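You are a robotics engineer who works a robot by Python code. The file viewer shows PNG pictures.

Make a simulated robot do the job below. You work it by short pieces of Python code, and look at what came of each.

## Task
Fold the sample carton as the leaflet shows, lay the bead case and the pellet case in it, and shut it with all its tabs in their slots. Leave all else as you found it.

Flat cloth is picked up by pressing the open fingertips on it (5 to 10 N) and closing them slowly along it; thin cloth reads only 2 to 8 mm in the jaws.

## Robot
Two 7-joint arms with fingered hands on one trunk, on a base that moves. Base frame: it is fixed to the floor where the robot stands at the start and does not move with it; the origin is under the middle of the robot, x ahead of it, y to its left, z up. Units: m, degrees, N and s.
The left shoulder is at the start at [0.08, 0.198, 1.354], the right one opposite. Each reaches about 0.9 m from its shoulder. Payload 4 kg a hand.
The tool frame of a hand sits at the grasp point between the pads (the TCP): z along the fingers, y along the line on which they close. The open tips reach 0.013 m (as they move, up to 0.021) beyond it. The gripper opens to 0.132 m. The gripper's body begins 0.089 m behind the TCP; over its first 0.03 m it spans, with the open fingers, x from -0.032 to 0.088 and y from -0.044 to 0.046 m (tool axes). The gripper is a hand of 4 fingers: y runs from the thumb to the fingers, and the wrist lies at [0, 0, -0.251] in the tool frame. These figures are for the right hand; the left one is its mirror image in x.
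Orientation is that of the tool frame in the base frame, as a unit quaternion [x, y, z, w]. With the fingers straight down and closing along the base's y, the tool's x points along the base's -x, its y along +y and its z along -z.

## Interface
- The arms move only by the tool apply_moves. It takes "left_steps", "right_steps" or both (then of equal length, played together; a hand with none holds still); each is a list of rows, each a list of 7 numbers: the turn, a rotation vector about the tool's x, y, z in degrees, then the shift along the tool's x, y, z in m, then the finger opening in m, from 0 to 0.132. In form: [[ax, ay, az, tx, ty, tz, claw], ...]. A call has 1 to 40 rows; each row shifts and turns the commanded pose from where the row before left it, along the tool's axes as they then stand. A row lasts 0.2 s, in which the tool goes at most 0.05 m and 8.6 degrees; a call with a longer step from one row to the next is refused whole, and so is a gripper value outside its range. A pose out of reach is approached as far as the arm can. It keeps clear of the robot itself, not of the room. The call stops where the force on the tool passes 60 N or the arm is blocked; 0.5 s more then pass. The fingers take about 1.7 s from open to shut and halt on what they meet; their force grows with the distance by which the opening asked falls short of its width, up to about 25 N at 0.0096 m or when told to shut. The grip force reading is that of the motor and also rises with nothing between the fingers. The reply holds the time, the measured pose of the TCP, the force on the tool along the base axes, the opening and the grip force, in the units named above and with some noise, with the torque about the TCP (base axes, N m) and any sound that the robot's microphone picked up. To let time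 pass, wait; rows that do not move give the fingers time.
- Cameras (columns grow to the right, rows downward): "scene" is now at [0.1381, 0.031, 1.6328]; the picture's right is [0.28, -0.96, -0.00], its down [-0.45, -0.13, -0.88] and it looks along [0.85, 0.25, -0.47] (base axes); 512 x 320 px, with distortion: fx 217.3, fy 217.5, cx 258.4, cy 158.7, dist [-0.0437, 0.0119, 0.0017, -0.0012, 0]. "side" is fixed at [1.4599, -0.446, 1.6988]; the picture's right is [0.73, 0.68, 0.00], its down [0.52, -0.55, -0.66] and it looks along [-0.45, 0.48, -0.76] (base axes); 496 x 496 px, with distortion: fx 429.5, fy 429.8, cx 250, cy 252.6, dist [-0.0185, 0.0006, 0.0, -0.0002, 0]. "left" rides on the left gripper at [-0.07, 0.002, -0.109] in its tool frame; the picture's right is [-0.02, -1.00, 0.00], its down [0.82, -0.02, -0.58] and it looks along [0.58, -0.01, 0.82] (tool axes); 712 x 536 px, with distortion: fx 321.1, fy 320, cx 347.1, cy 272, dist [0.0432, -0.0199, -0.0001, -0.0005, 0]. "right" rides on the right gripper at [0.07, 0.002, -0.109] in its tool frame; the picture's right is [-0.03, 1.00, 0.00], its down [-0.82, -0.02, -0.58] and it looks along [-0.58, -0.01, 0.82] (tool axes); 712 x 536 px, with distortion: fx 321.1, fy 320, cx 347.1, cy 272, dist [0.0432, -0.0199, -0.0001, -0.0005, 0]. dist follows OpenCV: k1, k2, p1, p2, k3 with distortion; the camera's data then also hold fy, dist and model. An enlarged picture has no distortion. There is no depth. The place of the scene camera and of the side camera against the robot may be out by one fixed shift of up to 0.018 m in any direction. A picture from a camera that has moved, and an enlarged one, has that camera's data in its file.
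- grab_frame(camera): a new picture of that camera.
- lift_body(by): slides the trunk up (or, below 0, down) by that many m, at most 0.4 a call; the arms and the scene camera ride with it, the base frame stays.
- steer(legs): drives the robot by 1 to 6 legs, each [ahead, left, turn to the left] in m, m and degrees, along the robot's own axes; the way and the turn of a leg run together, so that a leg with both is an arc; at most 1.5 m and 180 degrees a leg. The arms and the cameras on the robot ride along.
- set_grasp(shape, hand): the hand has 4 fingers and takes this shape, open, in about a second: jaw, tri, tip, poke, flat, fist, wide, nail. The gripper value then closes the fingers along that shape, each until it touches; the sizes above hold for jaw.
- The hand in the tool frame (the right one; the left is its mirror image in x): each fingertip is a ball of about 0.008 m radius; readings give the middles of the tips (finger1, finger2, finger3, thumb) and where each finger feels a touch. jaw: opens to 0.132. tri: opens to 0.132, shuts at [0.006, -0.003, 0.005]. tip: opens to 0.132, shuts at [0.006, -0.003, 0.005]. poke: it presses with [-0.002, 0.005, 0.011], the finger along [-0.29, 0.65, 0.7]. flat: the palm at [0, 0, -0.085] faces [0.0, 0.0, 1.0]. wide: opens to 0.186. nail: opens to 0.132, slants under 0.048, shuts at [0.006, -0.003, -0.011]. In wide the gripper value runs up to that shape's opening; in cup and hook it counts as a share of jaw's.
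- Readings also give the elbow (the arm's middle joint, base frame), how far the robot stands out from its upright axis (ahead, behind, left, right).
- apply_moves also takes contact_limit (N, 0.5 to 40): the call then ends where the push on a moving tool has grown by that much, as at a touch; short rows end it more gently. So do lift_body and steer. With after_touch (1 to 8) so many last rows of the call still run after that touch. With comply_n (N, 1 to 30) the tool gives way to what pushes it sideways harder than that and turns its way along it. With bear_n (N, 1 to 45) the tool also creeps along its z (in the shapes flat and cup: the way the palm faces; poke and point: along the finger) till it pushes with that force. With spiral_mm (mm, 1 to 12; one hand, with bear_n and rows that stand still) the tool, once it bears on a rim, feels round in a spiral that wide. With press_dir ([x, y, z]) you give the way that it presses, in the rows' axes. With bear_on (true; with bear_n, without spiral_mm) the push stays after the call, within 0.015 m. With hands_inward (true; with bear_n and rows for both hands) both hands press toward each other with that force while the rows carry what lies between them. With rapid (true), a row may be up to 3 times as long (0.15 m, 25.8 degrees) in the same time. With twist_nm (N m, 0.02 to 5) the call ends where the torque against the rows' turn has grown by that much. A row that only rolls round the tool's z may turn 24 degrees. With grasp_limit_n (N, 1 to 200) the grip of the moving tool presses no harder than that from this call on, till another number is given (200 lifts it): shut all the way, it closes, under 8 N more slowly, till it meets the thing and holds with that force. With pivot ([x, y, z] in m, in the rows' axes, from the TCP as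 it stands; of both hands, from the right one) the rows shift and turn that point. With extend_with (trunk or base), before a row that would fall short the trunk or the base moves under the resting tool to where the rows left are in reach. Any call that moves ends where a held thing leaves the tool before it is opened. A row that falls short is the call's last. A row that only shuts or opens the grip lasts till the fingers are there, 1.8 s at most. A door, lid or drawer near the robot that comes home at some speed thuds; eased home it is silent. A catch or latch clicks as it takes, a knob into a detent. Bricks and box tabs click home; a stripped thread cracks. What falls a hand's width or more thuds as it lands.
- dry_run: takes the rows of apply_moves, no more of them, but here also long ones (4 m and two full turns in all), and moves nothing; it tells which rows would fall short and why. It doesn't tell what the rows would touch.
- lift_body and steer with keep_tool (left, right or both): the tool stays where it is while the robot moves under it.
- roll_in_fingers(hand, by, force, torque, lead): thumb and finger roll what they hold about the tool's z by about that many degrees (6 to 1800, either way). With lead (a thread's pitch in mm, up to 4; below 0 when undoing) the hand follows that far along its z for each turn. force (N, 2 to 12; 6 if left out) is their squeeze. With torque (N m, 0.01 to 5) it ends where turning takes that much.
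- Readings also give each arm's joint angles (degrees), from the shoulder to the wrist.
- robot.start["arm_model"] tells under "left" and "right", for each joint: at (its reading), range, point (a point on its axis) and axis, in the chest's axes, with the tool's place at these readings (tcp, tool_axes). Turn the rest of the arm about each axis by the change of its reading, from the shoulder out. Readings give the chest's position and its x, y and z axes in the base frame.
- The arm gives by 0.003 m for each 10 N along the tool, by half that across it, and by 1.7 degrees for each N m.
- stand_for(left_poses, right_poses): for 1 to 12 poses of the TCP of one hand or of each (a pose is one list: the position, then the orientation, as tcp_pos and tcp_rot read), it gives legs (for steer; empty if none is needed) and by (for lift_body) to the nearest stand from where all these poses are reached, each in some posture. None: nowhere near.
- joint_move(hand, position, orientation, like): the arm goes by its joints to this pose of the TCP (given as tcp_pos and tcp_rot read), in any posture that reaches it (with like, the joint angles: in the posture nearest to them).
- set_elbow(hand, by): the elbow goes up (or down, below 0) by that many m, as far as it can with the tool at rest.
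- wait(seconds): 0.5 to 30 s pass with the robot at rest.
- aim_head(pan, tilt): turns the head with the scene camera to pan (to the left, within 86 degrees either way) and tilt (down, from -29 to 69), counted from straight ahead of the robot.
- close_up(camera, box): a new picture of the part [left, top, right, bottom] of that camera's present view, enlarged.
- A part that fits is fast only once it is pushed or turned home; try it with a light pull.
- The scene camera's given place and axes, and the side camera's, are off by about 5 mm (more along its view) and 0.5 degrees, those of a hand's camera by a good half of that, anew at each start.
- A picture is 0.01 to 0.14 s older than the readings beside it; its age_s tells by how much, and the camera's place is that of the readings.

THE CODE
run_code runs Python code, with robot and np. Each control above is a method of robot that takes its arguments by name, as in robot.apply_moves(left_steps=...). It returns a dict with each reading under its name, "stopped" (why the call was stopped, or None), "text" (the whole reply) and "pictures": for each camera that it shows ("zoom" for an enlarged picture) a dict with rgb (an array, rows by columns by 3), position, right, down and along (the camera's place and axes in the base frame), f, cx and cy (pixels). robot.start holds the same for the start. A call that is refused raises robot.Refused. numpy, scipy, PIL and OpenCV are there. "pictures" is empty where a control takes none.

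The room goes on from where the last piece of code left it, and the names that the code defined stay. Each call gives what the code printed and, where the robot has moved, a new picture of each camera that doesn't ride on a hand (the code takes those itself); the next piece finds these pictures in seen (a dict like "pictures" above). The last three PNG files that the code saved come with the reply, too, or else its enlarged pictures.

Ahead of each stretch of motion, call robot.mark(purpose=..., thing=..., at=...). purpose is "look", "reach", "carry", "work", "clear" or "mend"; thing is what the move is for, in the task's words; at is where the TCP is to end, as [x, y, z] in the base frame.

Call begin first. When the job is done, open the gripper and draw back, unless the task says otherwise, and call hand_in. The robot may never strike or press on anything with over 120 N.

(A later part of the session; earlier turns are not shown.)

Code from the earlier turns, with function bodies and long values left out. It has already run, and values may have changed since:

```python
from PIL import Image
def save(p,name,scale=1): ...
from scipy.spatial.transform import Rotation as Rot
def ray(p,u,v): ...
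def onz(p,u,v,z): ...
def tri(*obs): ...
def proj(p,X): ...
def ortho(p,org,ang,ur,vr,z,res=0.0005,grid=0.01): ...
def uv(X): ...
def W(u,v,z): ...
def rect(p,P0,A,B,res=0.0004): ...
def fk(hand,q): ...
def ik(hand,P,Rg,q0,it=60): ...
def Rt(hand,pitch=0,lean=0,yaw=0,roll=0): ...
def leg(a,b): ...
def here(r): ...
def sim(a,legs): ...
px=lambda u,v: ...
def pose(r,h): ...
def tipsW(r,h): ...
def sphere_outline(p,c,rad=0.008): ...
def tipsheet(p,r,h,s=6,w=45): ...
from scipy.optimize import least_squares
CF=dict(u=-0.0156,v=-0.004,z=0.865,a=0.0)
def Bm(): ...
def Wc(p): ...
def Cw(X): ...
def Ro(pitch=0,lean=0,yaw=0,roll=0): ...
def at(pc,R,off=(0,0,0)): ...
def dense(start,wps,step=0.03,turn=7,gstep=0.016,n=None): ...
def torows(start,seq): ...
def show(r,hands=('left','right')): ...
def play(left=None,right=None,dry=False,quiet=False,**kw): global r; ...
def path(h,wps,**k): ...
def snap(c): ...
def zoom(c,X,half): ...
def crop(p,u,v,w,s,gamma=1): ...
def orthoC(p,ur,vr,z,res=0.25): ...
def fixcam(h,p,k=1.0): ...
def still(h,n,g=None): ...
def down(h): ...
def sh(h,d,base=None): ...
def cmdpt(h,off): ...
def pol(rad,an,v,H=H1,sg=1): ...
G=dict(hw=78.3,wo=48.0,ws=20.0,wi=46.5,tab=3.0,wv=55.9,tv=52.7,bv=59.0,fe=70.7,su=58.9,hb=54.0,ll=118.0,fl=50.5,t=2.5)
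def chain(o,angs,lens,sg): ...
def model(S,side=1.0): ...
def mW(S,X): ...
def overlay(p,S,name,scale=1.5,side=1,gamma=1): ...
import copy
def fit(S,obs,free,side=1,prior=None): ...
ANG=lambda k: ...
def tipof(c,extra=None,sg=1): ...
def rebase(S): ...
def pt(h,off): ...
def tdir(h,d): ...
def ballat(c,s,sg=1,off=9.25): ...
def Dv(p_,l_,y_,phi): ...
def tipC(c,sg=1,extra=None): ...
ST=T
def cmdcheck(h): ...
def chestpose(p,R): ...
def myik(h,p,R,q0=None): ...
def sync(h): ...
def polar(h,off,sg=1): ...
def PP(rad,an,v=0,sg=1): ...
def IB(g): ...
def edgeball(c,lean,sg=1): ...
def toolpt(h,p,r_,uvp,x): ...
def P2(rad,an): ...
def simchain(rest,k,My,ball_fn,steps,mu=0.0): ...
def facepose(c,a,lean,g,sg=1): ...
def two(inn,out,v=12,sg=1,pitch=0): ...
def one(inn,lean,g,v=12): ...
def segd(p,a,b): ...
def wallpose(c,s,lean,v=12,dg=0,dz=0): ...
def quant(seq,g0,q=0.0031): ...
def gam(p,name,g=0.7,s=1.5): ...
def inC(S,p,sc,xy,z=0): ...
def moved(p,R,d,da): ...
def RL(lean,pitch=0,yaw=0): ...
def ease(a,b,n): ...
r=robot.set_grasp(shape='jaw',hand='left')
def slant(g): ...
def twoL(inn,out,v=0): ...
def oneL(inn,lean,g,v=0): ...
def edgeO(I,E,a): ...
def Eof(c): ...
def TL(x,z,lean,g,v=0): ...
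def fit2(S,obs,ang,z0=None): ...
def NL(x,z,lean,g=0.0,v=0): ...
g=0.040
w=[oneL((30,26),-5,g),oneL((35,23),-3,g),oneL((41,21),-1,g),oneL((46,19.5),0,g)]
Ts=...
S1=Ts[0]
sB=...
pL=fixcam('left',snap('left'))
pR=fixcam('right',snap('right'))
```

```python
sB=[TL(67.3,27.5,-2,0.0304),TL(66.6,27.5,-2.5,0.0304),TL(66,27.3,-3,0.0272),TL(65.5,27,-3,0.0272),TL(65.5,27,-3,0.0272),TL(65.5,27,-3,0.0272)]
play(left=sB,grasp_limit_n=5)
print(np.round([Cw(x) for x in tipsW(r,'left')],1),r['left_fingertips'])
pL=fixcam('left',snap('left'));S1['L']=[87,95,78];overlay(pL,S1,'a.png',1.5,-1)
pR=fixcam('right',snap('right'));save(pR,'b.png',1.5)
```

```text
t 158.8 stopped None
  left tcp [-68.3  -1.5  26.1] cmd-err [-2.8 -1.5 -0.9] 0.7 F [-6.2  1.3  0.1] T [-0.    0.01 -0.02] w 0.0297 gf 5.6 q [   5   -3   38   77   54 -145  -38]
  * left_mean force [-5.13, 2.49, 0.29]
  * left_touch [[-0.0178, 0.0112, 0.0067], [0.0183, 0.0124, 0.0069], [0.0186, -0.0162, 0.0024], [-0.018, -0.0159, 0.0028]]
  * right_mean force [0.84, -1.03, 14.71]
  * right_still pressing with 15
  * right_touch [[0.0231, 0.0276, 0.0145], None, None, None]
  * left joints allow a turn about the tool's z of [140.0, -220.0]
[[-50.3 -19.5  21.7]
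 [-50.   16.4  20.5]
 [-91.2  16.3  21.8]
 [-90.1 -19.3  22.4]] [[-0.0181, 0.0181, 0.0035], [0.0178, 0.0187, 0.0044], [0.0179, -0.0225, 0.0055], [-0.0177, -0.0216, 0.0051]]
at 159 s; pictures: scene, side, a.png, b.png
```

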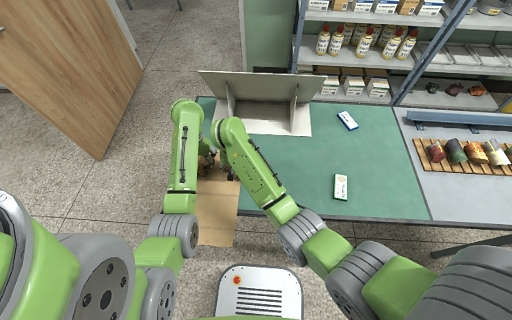

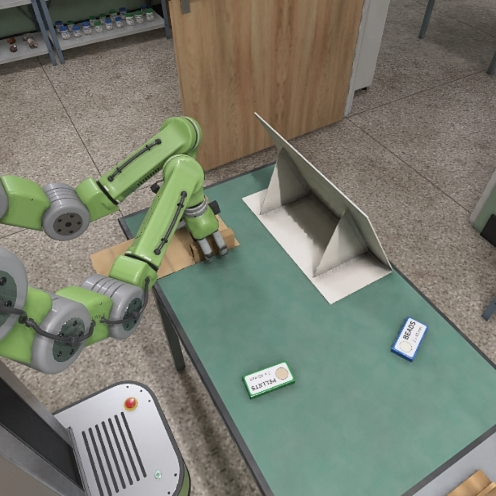

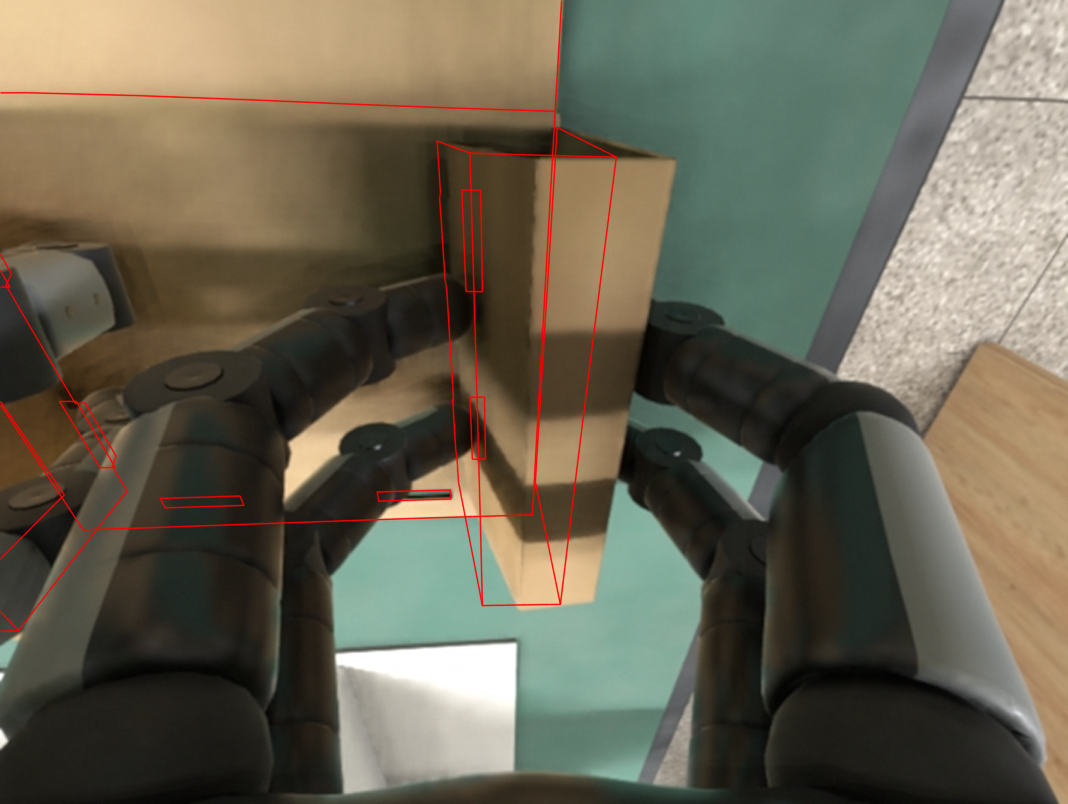

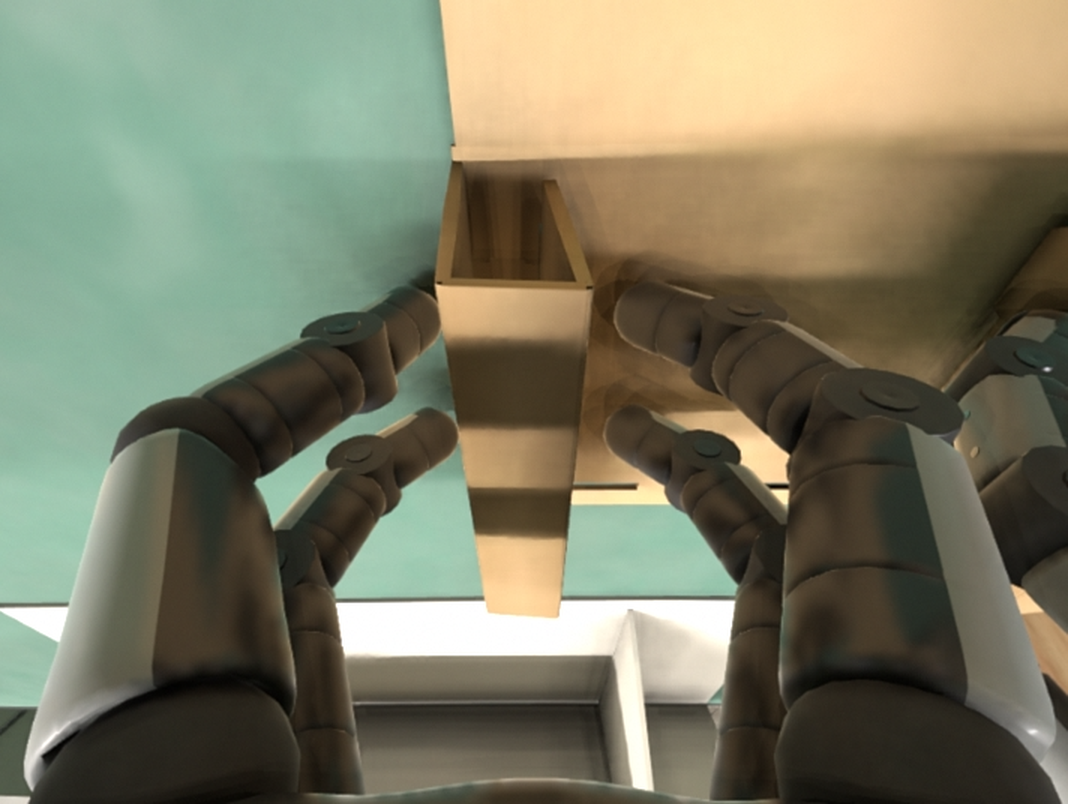

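```python
ST['L']=[78,100,75]
z1=fixcam('left',robot.close_up(camera='left',box=[260,60,480,225])['pictures']['zoom']);gam(z1,'b.png',0.55)
Ts=fit2(ST,[(pL,1.5,{'L4b-':(446,143),'L3b-':(536,157),'L2b-':(677,159),'L3f-':(520,611),'L2f-':(594,601),'B1l+':(558,113)},[0.8,2,0,0],np.array([1.5,1.5,1,.3]))],ANG('L'))
S1=Ts[0];overlay(pL,S1,'a.png',1.5,-1);print(np.round(chain((G['hw'],1.25),S1['L'],[48,20,49.5],1)[0],1))
```

```text
{'R': [90, 90, 90], 'L': [76.0, 98.9, 75.9], 'B': [0, 0, 0], 'pose': [0.1, 2.5, 0.4, 0.0]} [] res [ 0.   0.8  0.2  0.4  0.2 -0.7 -1.1 -0.1  0.3 -0.2 -0.1 -0.2 -0.4  0.3  0.4  0.2 -0.  -0.   0. ]
[[78.3  1.2]
 [89.9 47.8]
 [70.  49.6]
 [53.7  2.9]]
at 159 s; pictures: b.png, a.png
```

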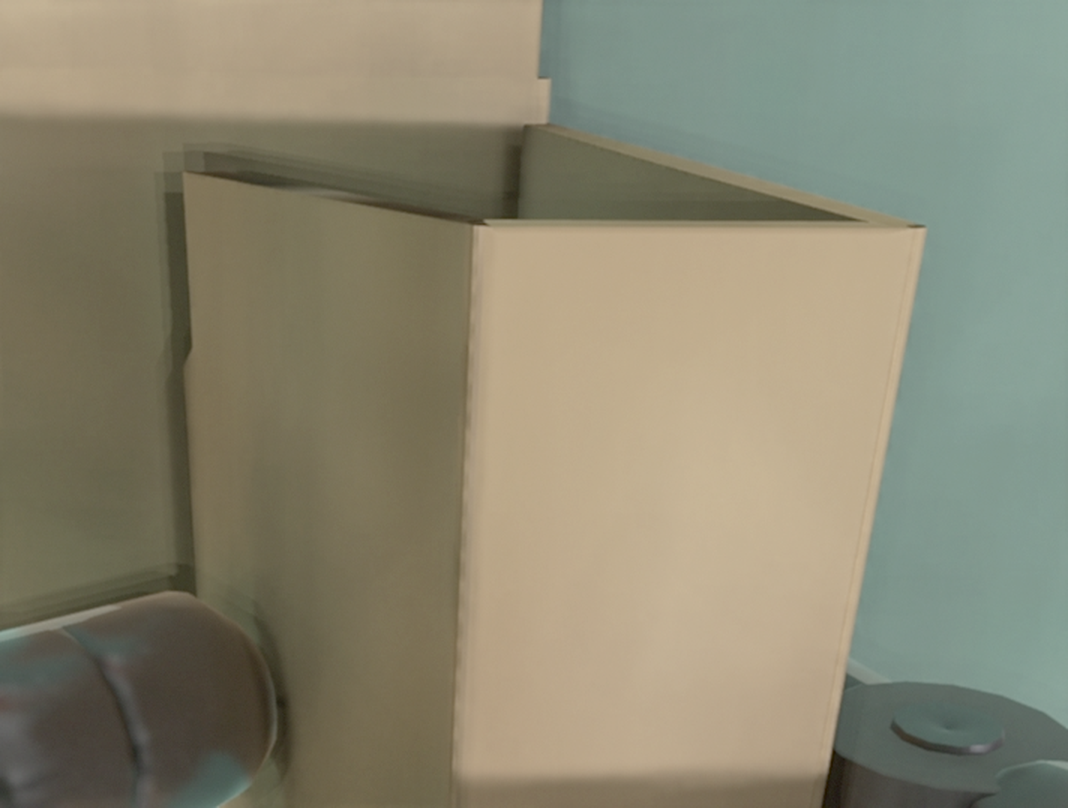

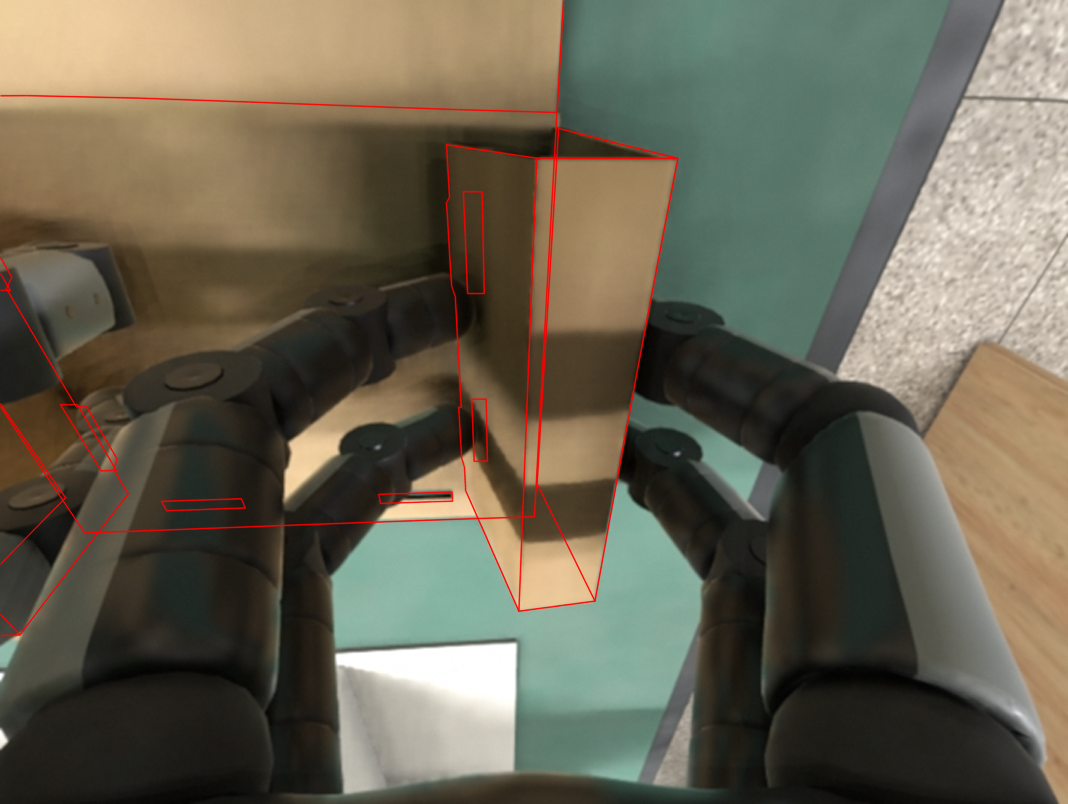

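```python
sB=[TL(66.3,26,-2.5,0.0272),TL(67.1,25,-2,0.0272),TL(67.9,24.2,-1.5,0.0272),TL(68.7,23.5,-1,0.0272),TL(69.5,23,-0.5,0.0272),TL(69.5,23,-0.5,0.0272),TL(69.5,23,-0.5,0.0272)]
play(left=sB,grasp_limit_n=7)
print(np.round([Cw(x) for x in tipsW(r,'left')],1),r['left_fingertips'])
pL=fixcam('left',snap('left'));S1['L']=[76,103,77];overlay(pL,S1,'a.png',1.5,-1)
z1=fixcam('left',robot.close_up(camera='left',box=[240,60,460,225])['pictures']['zoom']);gam(z1,'b.png',0.55)
```

```text
t 160.7 stopped None
  left tcp [-71.   -0.6  21.7] cmd-err [-1.5 -0.6 -1.3] 0.8 F [-0.1 -1.2  0.1] T [-0.03  0.01 -0.01] w 0.0241 gf 1.4 q [   7   -3   37   76   56 -144  -40]
  * left_mean force [-2.04, 0.08, 1.61]
  * left_touch [None, None, [0.018, -0.0132, 0.0032], [-0.0176, -0.0125, 0.0034]]
  * right_mean force [0.65, -0.49, 15.28]
  * right_still pressing with 15
  * right_touch [[0.0231, 0.0291, 0.0141], None, None, None]
  * left joints allow a turn about the tool's z of [140.0, -230.0]
  * heard click, click
[[-52.8 -18.6  18. ]
 [-52.   17.8  15.9]
 [-91.2  17.3  17.1]
 [-90.8 -18.5  16.5]] [[-0.0181, 0.0181, 0.0035], [0.0183, 0.0192, 0.0053], [0.0181, -0.02, 0.0048], [-0.0177, -0.0199, 0.0057]]
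at 161 s; pictures: scene, side, a.png, b.png
```

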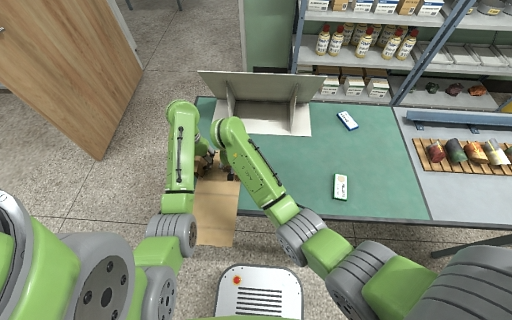

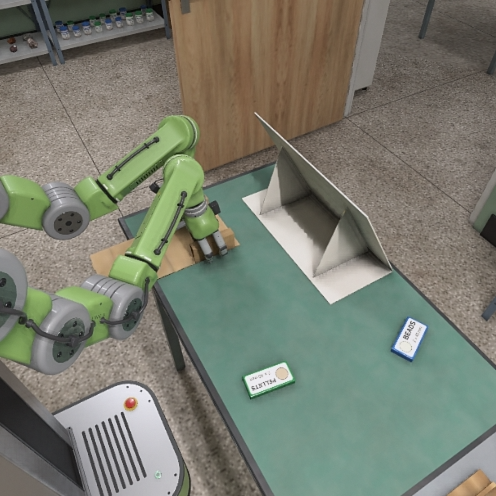

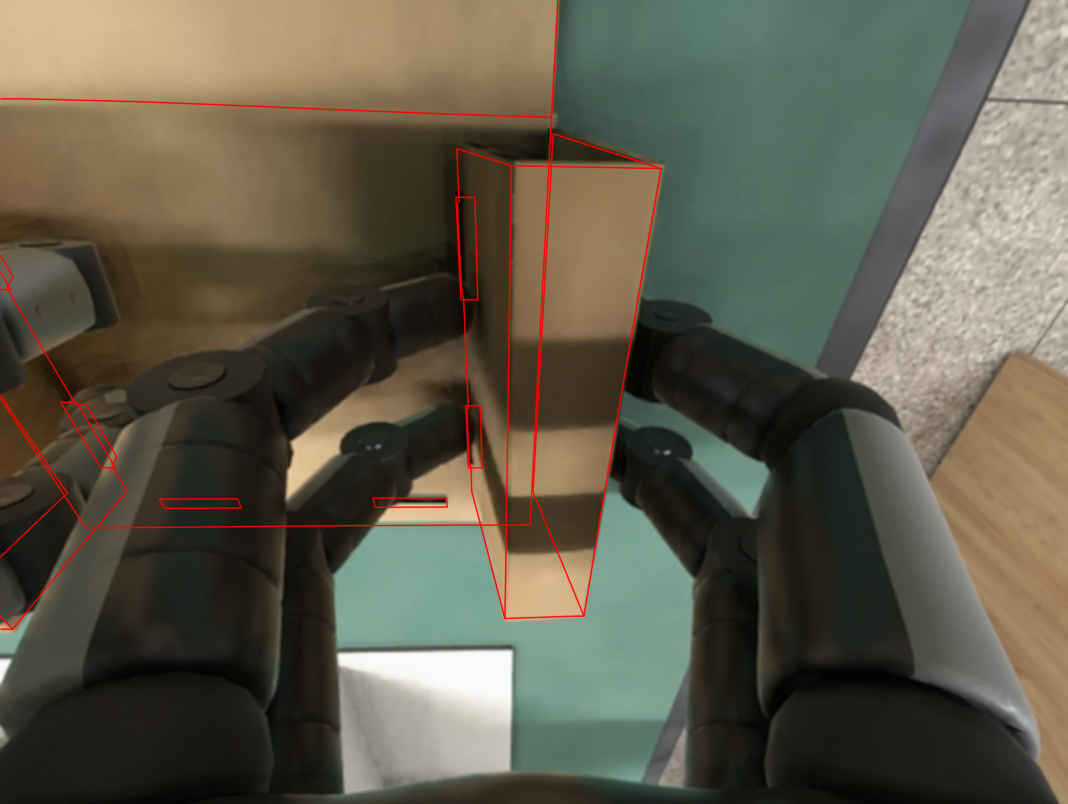

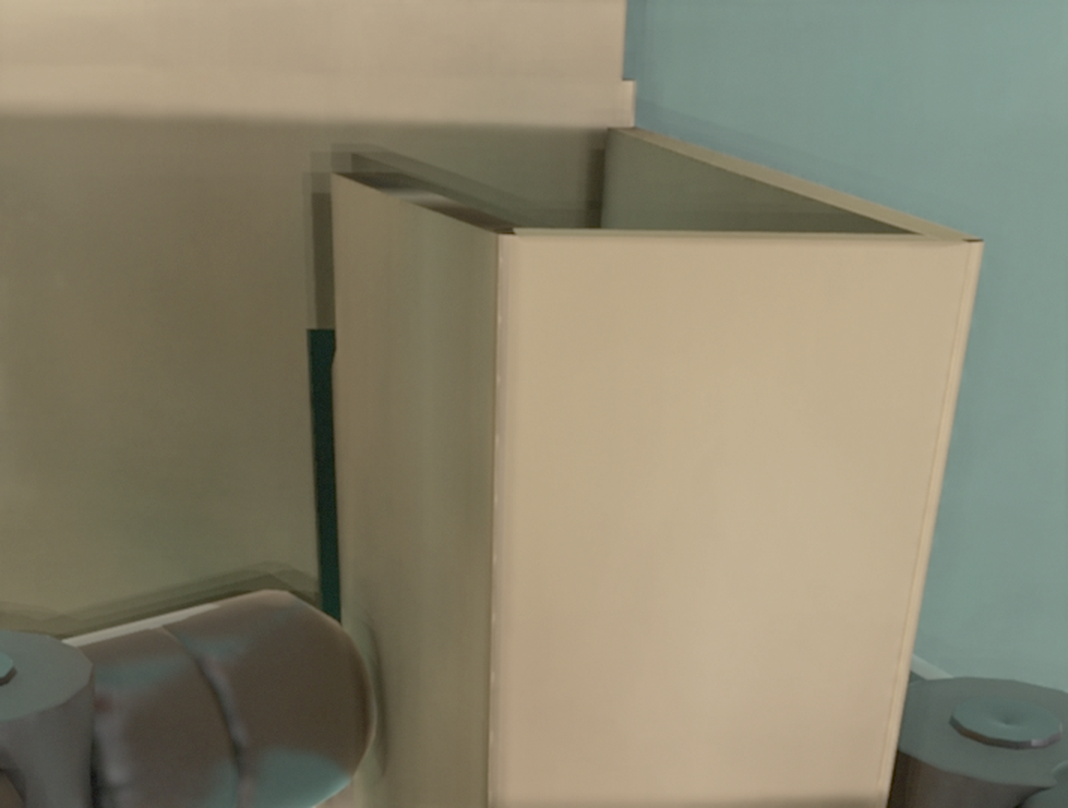

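```python
sB=[TL(70.5,25,0,0.040),TL(72,33,1,0.040),TL(73,43,2,0.040),TL(68,47,3,0.040),TL(62,47.5,3,0.040),TL(56,47.5,3,0.040),TL(51,47,3,0.040),TL(49,46.5,3,0.040)]
robot.mark(purpose='work',thing='left side wall of the carton',at=[float(x) for x in sB[-1][0]])
play(left=sB,grasp_limit_n=200)
print(np.round([Cw(x) for x in tipsW(r,'left')],1))
pL=fixcam('left',snap('left'));S1['L']=[100,80,100];overlay(pL,S1,'a.png',1.5,-1)
```

```text
t 162.8 stopped None
  left tcp [-54.6   0.9  45. ] cmd-err [-5.6  0.9 -1.5] 0.8 F [-10.7   1.7   0.7] T [-0.01  0.04 -0.05] w 0.0325 gf 5.6 q [   6   -5   45   73   64 -149  -33]
  * left_touch [[-0.018, 0.0044, 0.0005], [0.0193, 0.0052, 0.0013], [0.0187, -0.0187, 0.0046], [-0.0188, -0.0191, 0.0057]]
  * right_still pressing with 15
  * right_touch [[0.0233, 0.0218, 0.0123], None, [-0.0189, -0.0217, 0.0063], [0.0175, -0.0223, 0.0056]]
  * left joints allow a turn about the tool's z of [150.0, -230.0]
[[-42.9 -17.1  45.3]
 [-44.2  19.   43.8]
 [-78.8  18.7  40.1]
 [-79.3 -16.9  38.7]]
at 163 s; pictures: scene, side, a.png
```

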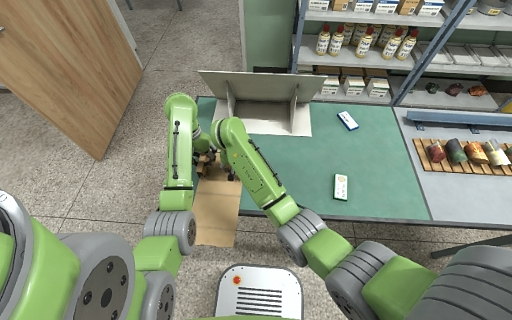

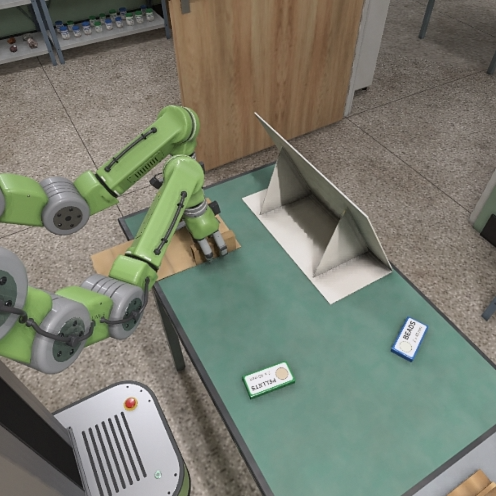

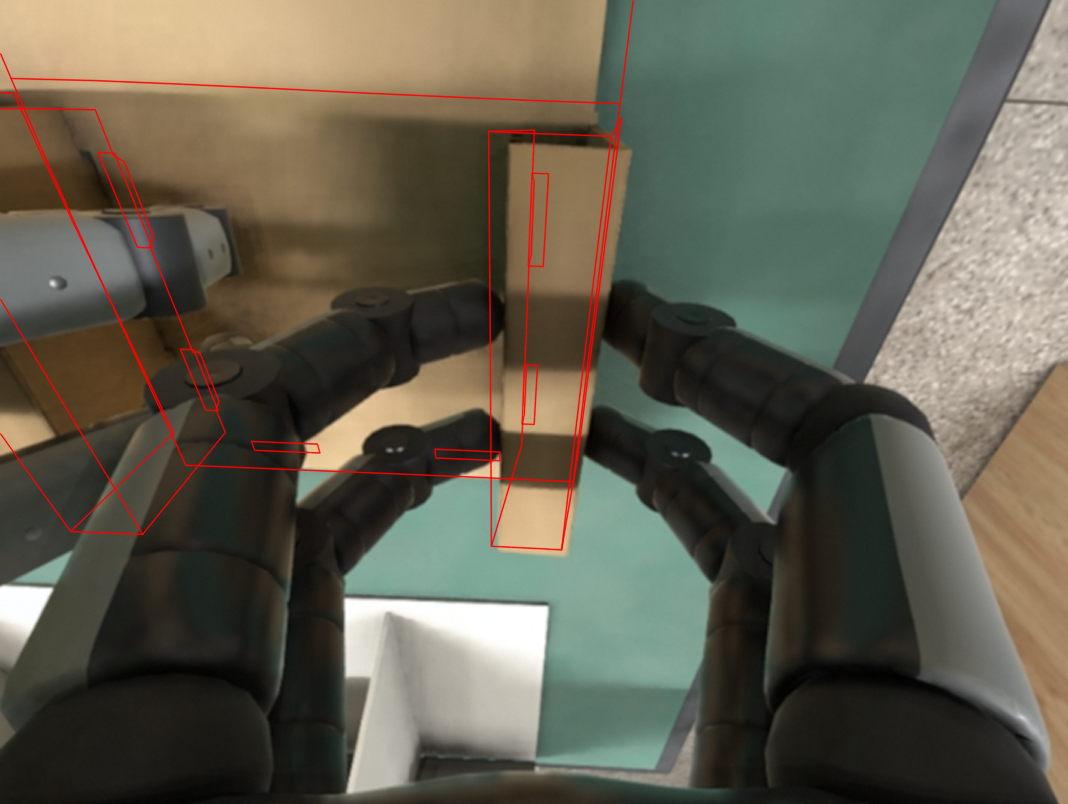

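```python
ST['L']=[90,88,92]
pL=fixcam('left',snap('left'));pR=fixcam('right',snap('right'))
Ts=fit2(ST,[(pL,1.5,{'L3b-':(509,144),'L2b-':(631,150),'L3f-':(498,553),'L2f-':(568,556),'B1l+':(597,113),'Rsi1b+':(92,152)},[6,3,0,0],np.array([5,3,1,1]))],ANG('L')[:2])
S1=Ts[0];overlay(pL,S1,'a.png',1.5,-1);print(np.round(chain((G['hw'],1.25),S1['L'],[48,20,49.5],1)[0],1))
overlay(pR,S1,'b.png',1.5,-1)
z1=fixcam('left',robot.close_up(camera='left',box=[280,50,480,200])['pictures']['zoom']);gam(z1,'c.png',0.55)
```

```text
{'R': [90, 90, 90], 'L': [88.5, 90.3, 92.0], 'B': [0, 0, 0], 'pose': [6.8, 3.4, 0.4, -0.8]} [] res [ 0.   0.1  0.1  0.2 -0.1 -0.  -0.  -0.2 -0.1 -0.4  0.1  0.2  0.2  0.1  0.4 -0.8 -0.   0. ]
[[78.3  1.2]
 [79.6 49.2]
 [59.6 49.7]
 [60.2  0.2]]
at 163 s; pictures: a.png, b.png, c.png
```

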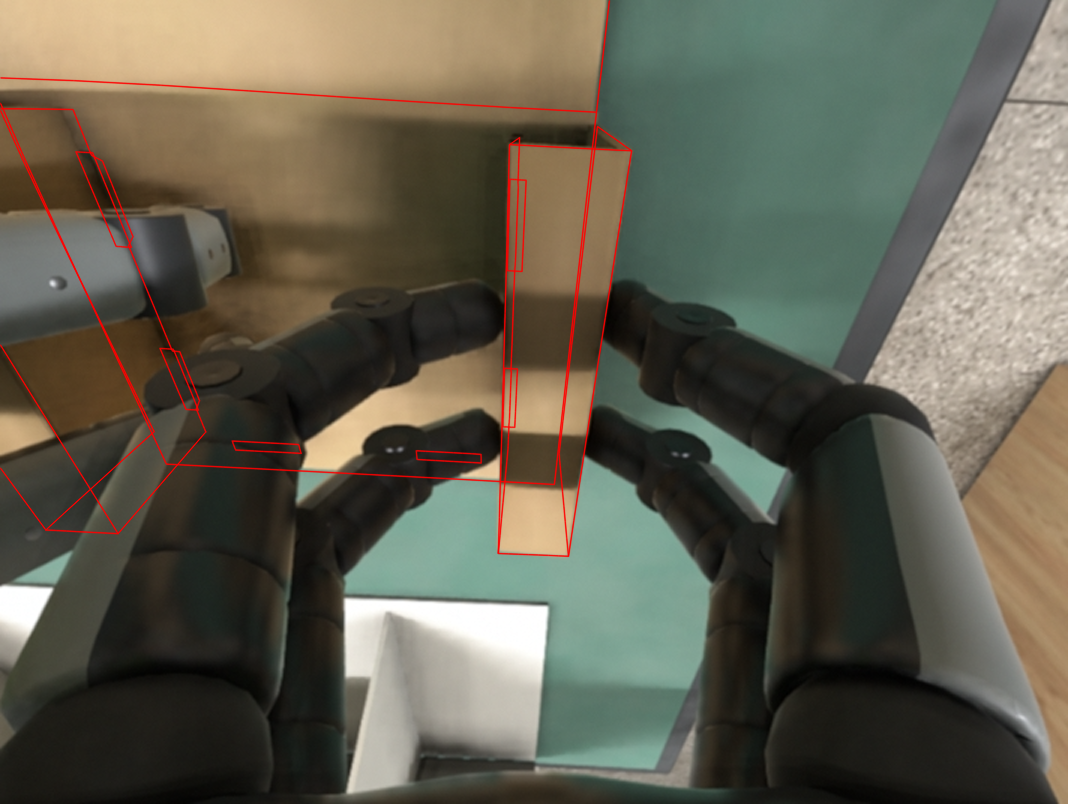

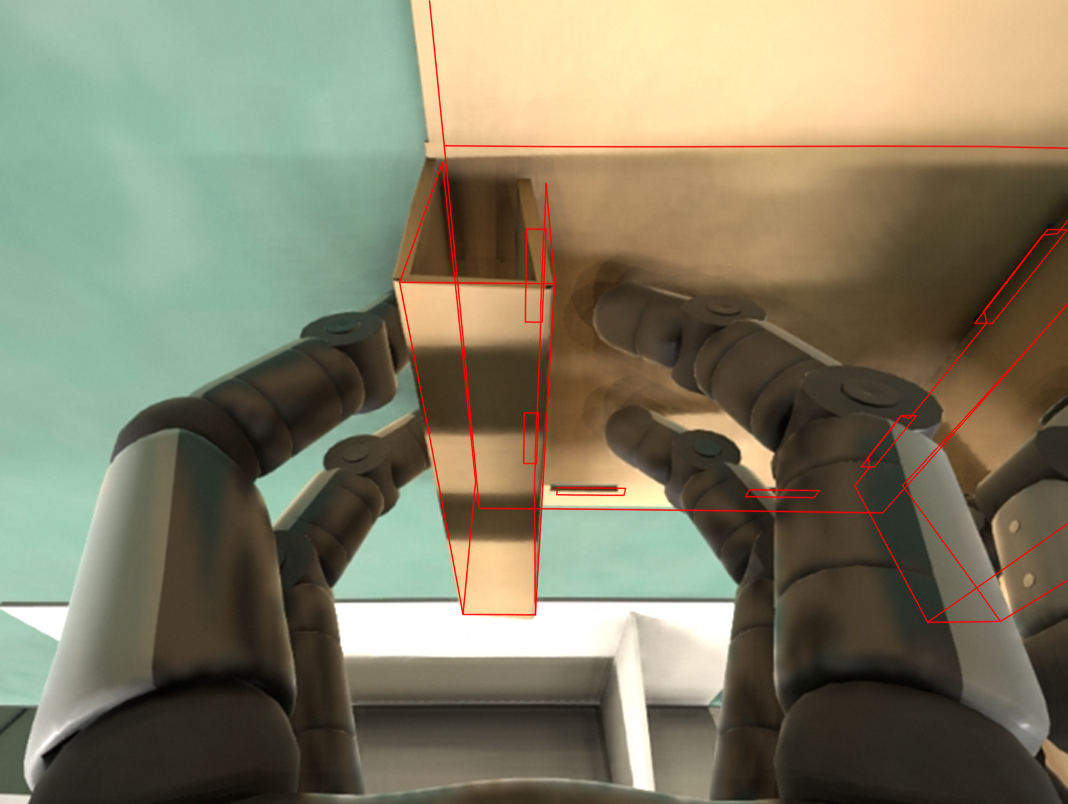

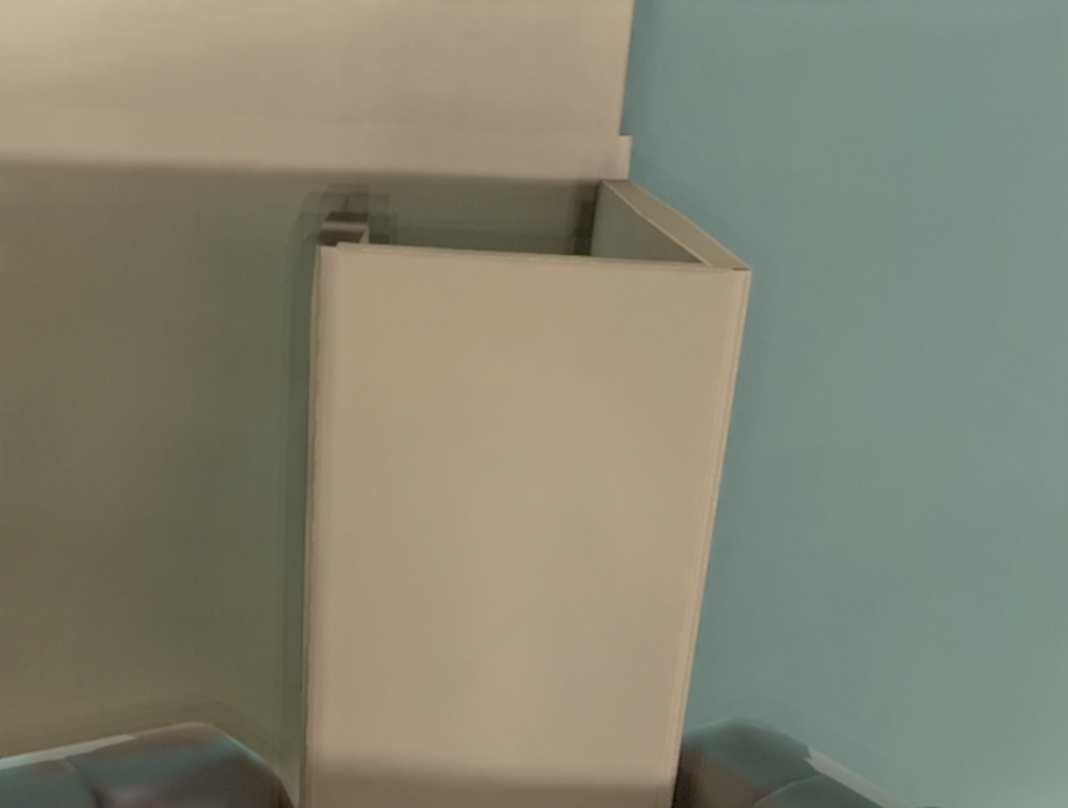

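```python
sB=[TL(54,47,3,0.054),TL(60,47.5,3,0.060),TL(62,48,3,0.060),TL(62,48,3,0.060)]
robot.mark(purpose='clear',thing='left side wall of the carton',at=[float(x) for x in sB[-1][0]])
play(left=sB)
print(np.round([Cw(x) for x in tipsW(r,'left')],1))
pL=fixcam('left',snap('left'));overlay(pL,S1,'a.png',1.5,-1)
```

```text
t 164.8 stopped None
  left tcp [-62.6  -0.7  48. ] cmd-err [-0.6 -0.7  0. ] 0.5 F [ 0.2 -0.7 -0.7] T [-0.01 -0.01  0.01] w 0.0595 gf 0.1 q [   8   -5   45   73   64 -150  -35]
  * right_still pressing with 15
  * right_touch [[0.0226, 0.0267, 0.0135], None, None, None]
  * left joints allow a turn about the tool's z of [150.0, -230.0]
[[ -24.9  -19.3   45.1]
 [ -24.6   17.3   44.9]
 [-100.8   17.2   41.4]
 [-100.4  -19.9   39.7]]
at 165 s; pictures: scene, side, a.png
```

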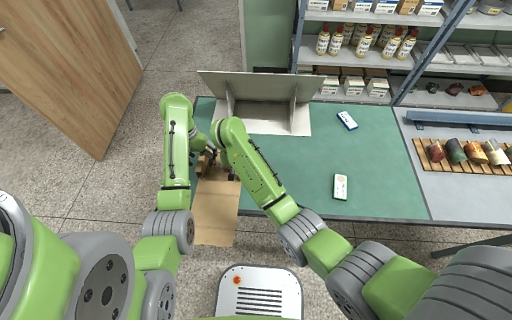

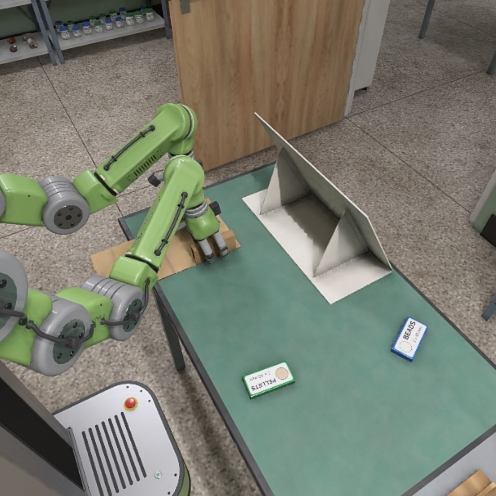

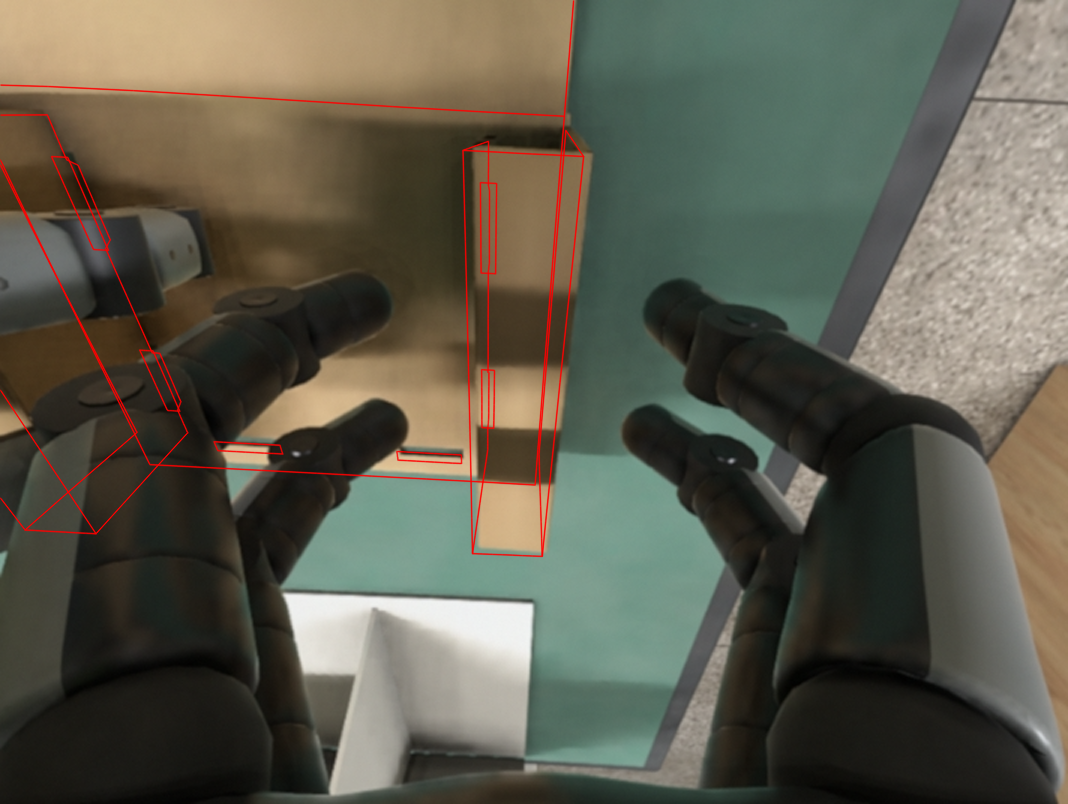

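```python
pL=fixcam('left',snap('left'))
Ts=fit2(S1,[(pL,1.5,{'L3b-':(473,147),'L2b-':(593,153),'L3f-':(477,547),'L2f-':(546,551),'B1l+':(570,114),'Rsi1b+':(71,153),'Fsi1l+':(463,456)},[6,3,0,0],np.array([5,3,1,1]))],ANG('L')[:2])
S1=Ts[0];ST['L']=S1['L'];S_=copy.deepcopy(S1);S_['pose'][2]=0;rebase(S_);print(CF)
zb=robot.close_up(camera='scene',box=[325,103,373,139])['pictures']['zoom']
zp=robot.close_up(camera='scene',box=[315,167,367,206])['pictures']['zoom']
zb2=robot.close_up(camera='side',box=[369,300,449,380])['pictures']['zoom']
zp2=robot.close_up(camera='side',box=[230,339,310,419])['pictures']['zoom']
Image.fromarray(np.hstack([zb['rgb'],zp['rgb']])).resize((1536,480),Image.LANCZOS).save('a.png')
Image.fromarray(np.hstack([zb2['rgb'],zp2['rgb']])).resize((1488,744),Image.LANCZOS).save('b.png')
```

```text
{'R': [90, 90, 90], 'L': [87.9, 94.6, 92.0], 'B': [0, 0, 0], 'pose': [5.7, 2.7, -0.1, -0.9]} [] res [ 0.1 -0.7 -0.1  0.2 -0.   0.3  0.1  1.9 -0.5  0.3  0.5  0.2  0.1 -2.2 -0.1 -0.1 -0.1 -0.9 -0.   0. ]
{'u': np.float64(-0.10812726748015544), 'v': np.float64(-0.07349320303763125), 'z': np.float64(0.8609), 'a': -1.6460025839442256}
at 165 s; pictures: a.png, b.png
```

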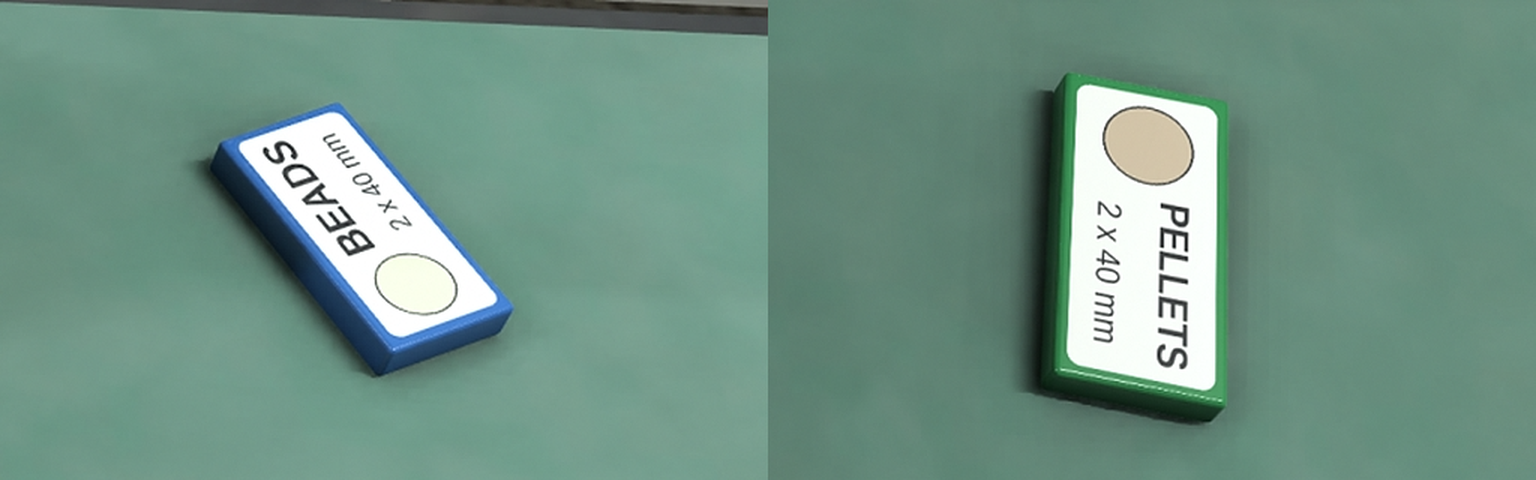

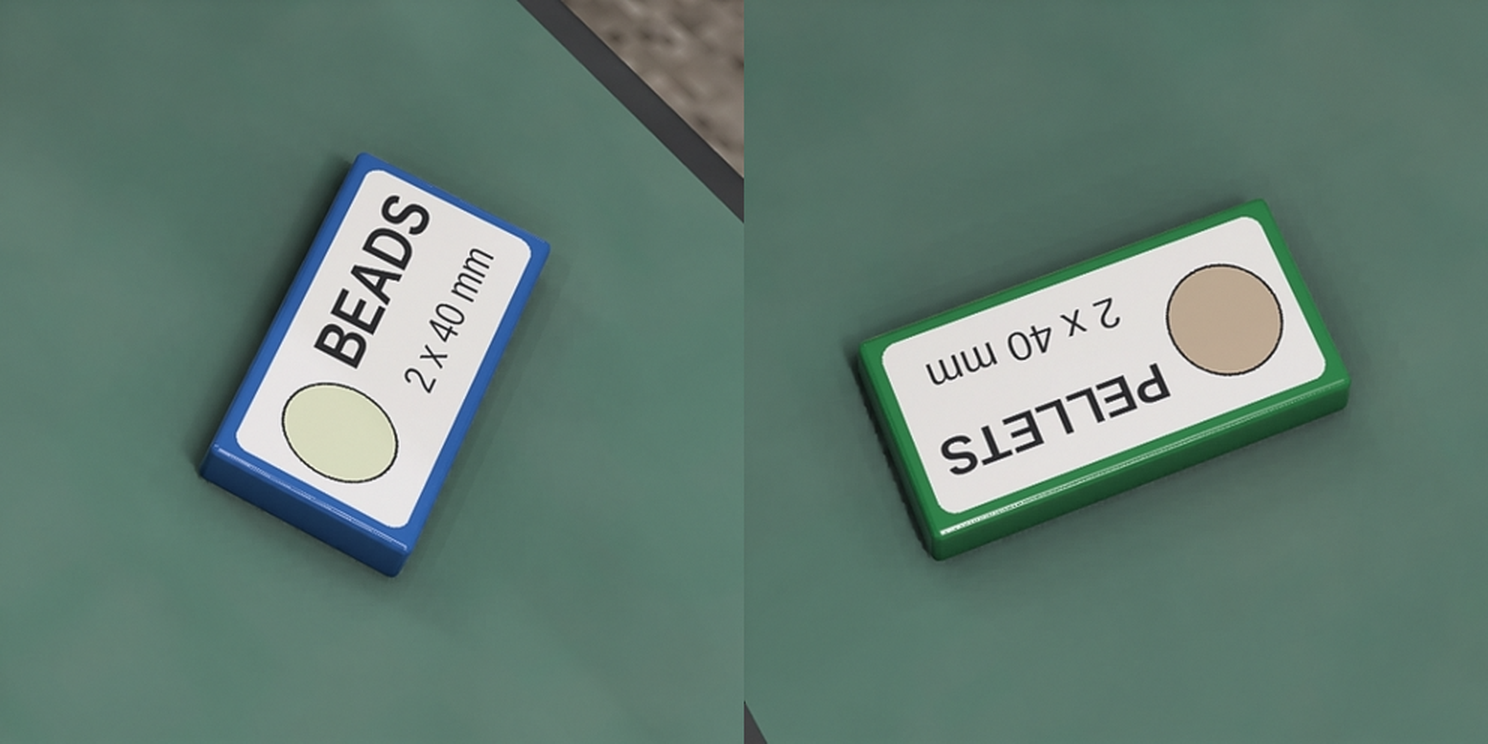

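```python
OFF={'scene':np.array([6.5,11.5,12.]),'side':np.array([4.,8.,4.8])}
def shifted(p,c): return dict(p,position=p['position']-Bm()@OFF[c]/1000)
CN={'fl':(-1,1),'fr':(1,1),'nr':(1,-1),'nl':(-1,-1)}
def boxpts(x):
    u,v,a,L,Wd,H=x[:6];z0=x[6] if len(x)>6 else 0;Rz=Rot.from_euler('z',a,degrees=True);D={}
    for k,(su,sv) in CN.items():
        q=Rz.apply([su*Wd/2,sv*L/2,0])+[u,v,z0];D[k]=q+[0,0,H];D[k+'0']=q
    return D
def fitbox(obs,x0,sig=None):
    x0=np.array(x0,float)
    def res(x):
        D=boxpts(x);e=[]
        for p,sc,O,dx in obs:
            for k,xy in O.items(): e+=list(proj(p,Wc(D[k]))[0]-((np.array(xy)-[dx,0]+0.5)/sc-0.5))
        return np.r_[e,(x-x0)/(sig if sig is not None else 1000)]
    s=least_squares(res,x0);print(np.round(s.x,1),'rms',np.round(np.sqrt(np.mean(s.fun**2)),2));return s.x
ob=[(shifted(zb,'scene'),1.5,dict(fl=(219,141),fr=(339,101),nr=(514,307),nl=(388,351),nl0=(378,378),nr0=(503,331),fl0=(209,166)),0),(shifted(zb2,'side'),1.5,dict(fl=(361,151),fr=(552,244),nr=(409,551),nl=(213,446),nr0=(397,579),nl0=(197,473)),0)]
op=[(shifted(zp,'scene'),1.5,dict(fl=(1068,71),fr=(1229,100),nr=(1226,403),nl=(1055,371),nl0=(1040,392),nr0=(1212,424)),768),(shifted(zp2,'side'),1.5,dict(fl=(1265,197),fr=(1352,381),nr=(938,535),nl=(859,340),nr0=(937,563),fr0=(1347,406)),744)]
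B=[fitbox([o],[490,270,25,97,50,15]) for o in ob];P=[fitbox([o],[430,-50,-6,97,50,15]) for o in op]
BX=np.mean(B,0);PX=np.mean(P,0)
def Rg(yaw,pitch=0): return Ro(pitch,0,0)@Rot.from_euler('z',-yaw,degrees=True).as_matrix()
def P7(p,R): return [float(x) for x in np.r_[p,Rot.from_matrix(R).as_quat()]]
for sgn in (90,-90):
    poses=[P7(Wc((BX[0],BX[1],16)),Rg(BX[2]+sgn)),P7(Wc((PX[0],PX[1],16)),Rg(PX[2]+sgn)),P7(Wc((27,0,18)),Rg(sgn)),P7(Wc((-27,0,18)),Rg(sgn))]
    print(sgn,robot.stand_for(right_poses=poses)['text'])
    for x in poses: print(myik('right',np.array(x[:3]),Rot.from_quat(x[3:]).as_matrix()))
print(r['stands out'],r['trunk travel left (down, up)'],r['chest position'],here(r))
```

```text
[494.2 264.7  27.1  97.   47.5  11.7] rms 0.7
[496.5 268.5  27.8  96.3  47.4  12.9] rms 0.58
[426.6 -52.2  -7.5  96.2  46.5  14.6] rms 0.67
[431.9 -48.3  -7.3  96.6  46.7  13.8] rms 0.53
90 legs: [[0.15, 0.0, 0.0], [0.0, 0.0, 30.0]]
by: 0.0
(array([ 11,  58,  -2,  32, 150, 100, -67]), np.float64(0.0624))
(array([  9, -22,  56,  73, 128, 137, -53]), np.float64(0.0))
(array([-40,  32,  14,  54, 136, 125,  -3]), np.float64(0.0))
(array([-44,  46,   2,  46, 142, 116,   6]), np.float64(0.0001))
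-90 legs: [[0.15, 0.0, 0.0], [0.0, 0.0, 30.0]]
by: 0.0
(array([ 11,  76, -16,  17, 156,  87, 118]), np.float64(0.0682))
(array([  9, -15,  42,  84, 122, 145, 121]), np.float64(0.0001))
(array([-40,  42, -10,  70, 134, 129, 171]), np.float64(0.0176))
(array([-44,  51, -11,  56, 140, 118, 171]), np.float64(0.0718))
[0.554, 0.275, 0.314, 0.294] [-0.757, 0.083] [0.846, -0.4928, 1.3456] [np.float64(0.05879009548277616), np.float64(-0.5708631225373786), 89.1]
at 165 s; pictures: scene, side
```

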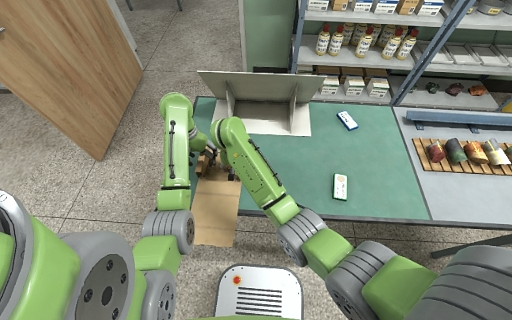

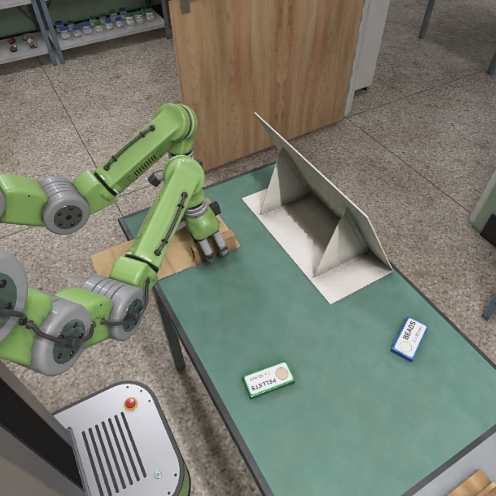

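```python
save(robot.start['pictures']['scene'],'a.png',2.5)
z=robot.close_up(camera='scene',box=[130,190,512,320])['pictures']['zoom'];save(z,'b.png',2.5)
z2=robot.close_up(camera='side',box=[0,250,260,496])['pictures']['zoom'];save(z2,'c.png',2)
```

```text
at 165 s; pictures: a.png, b.png, c.png
```

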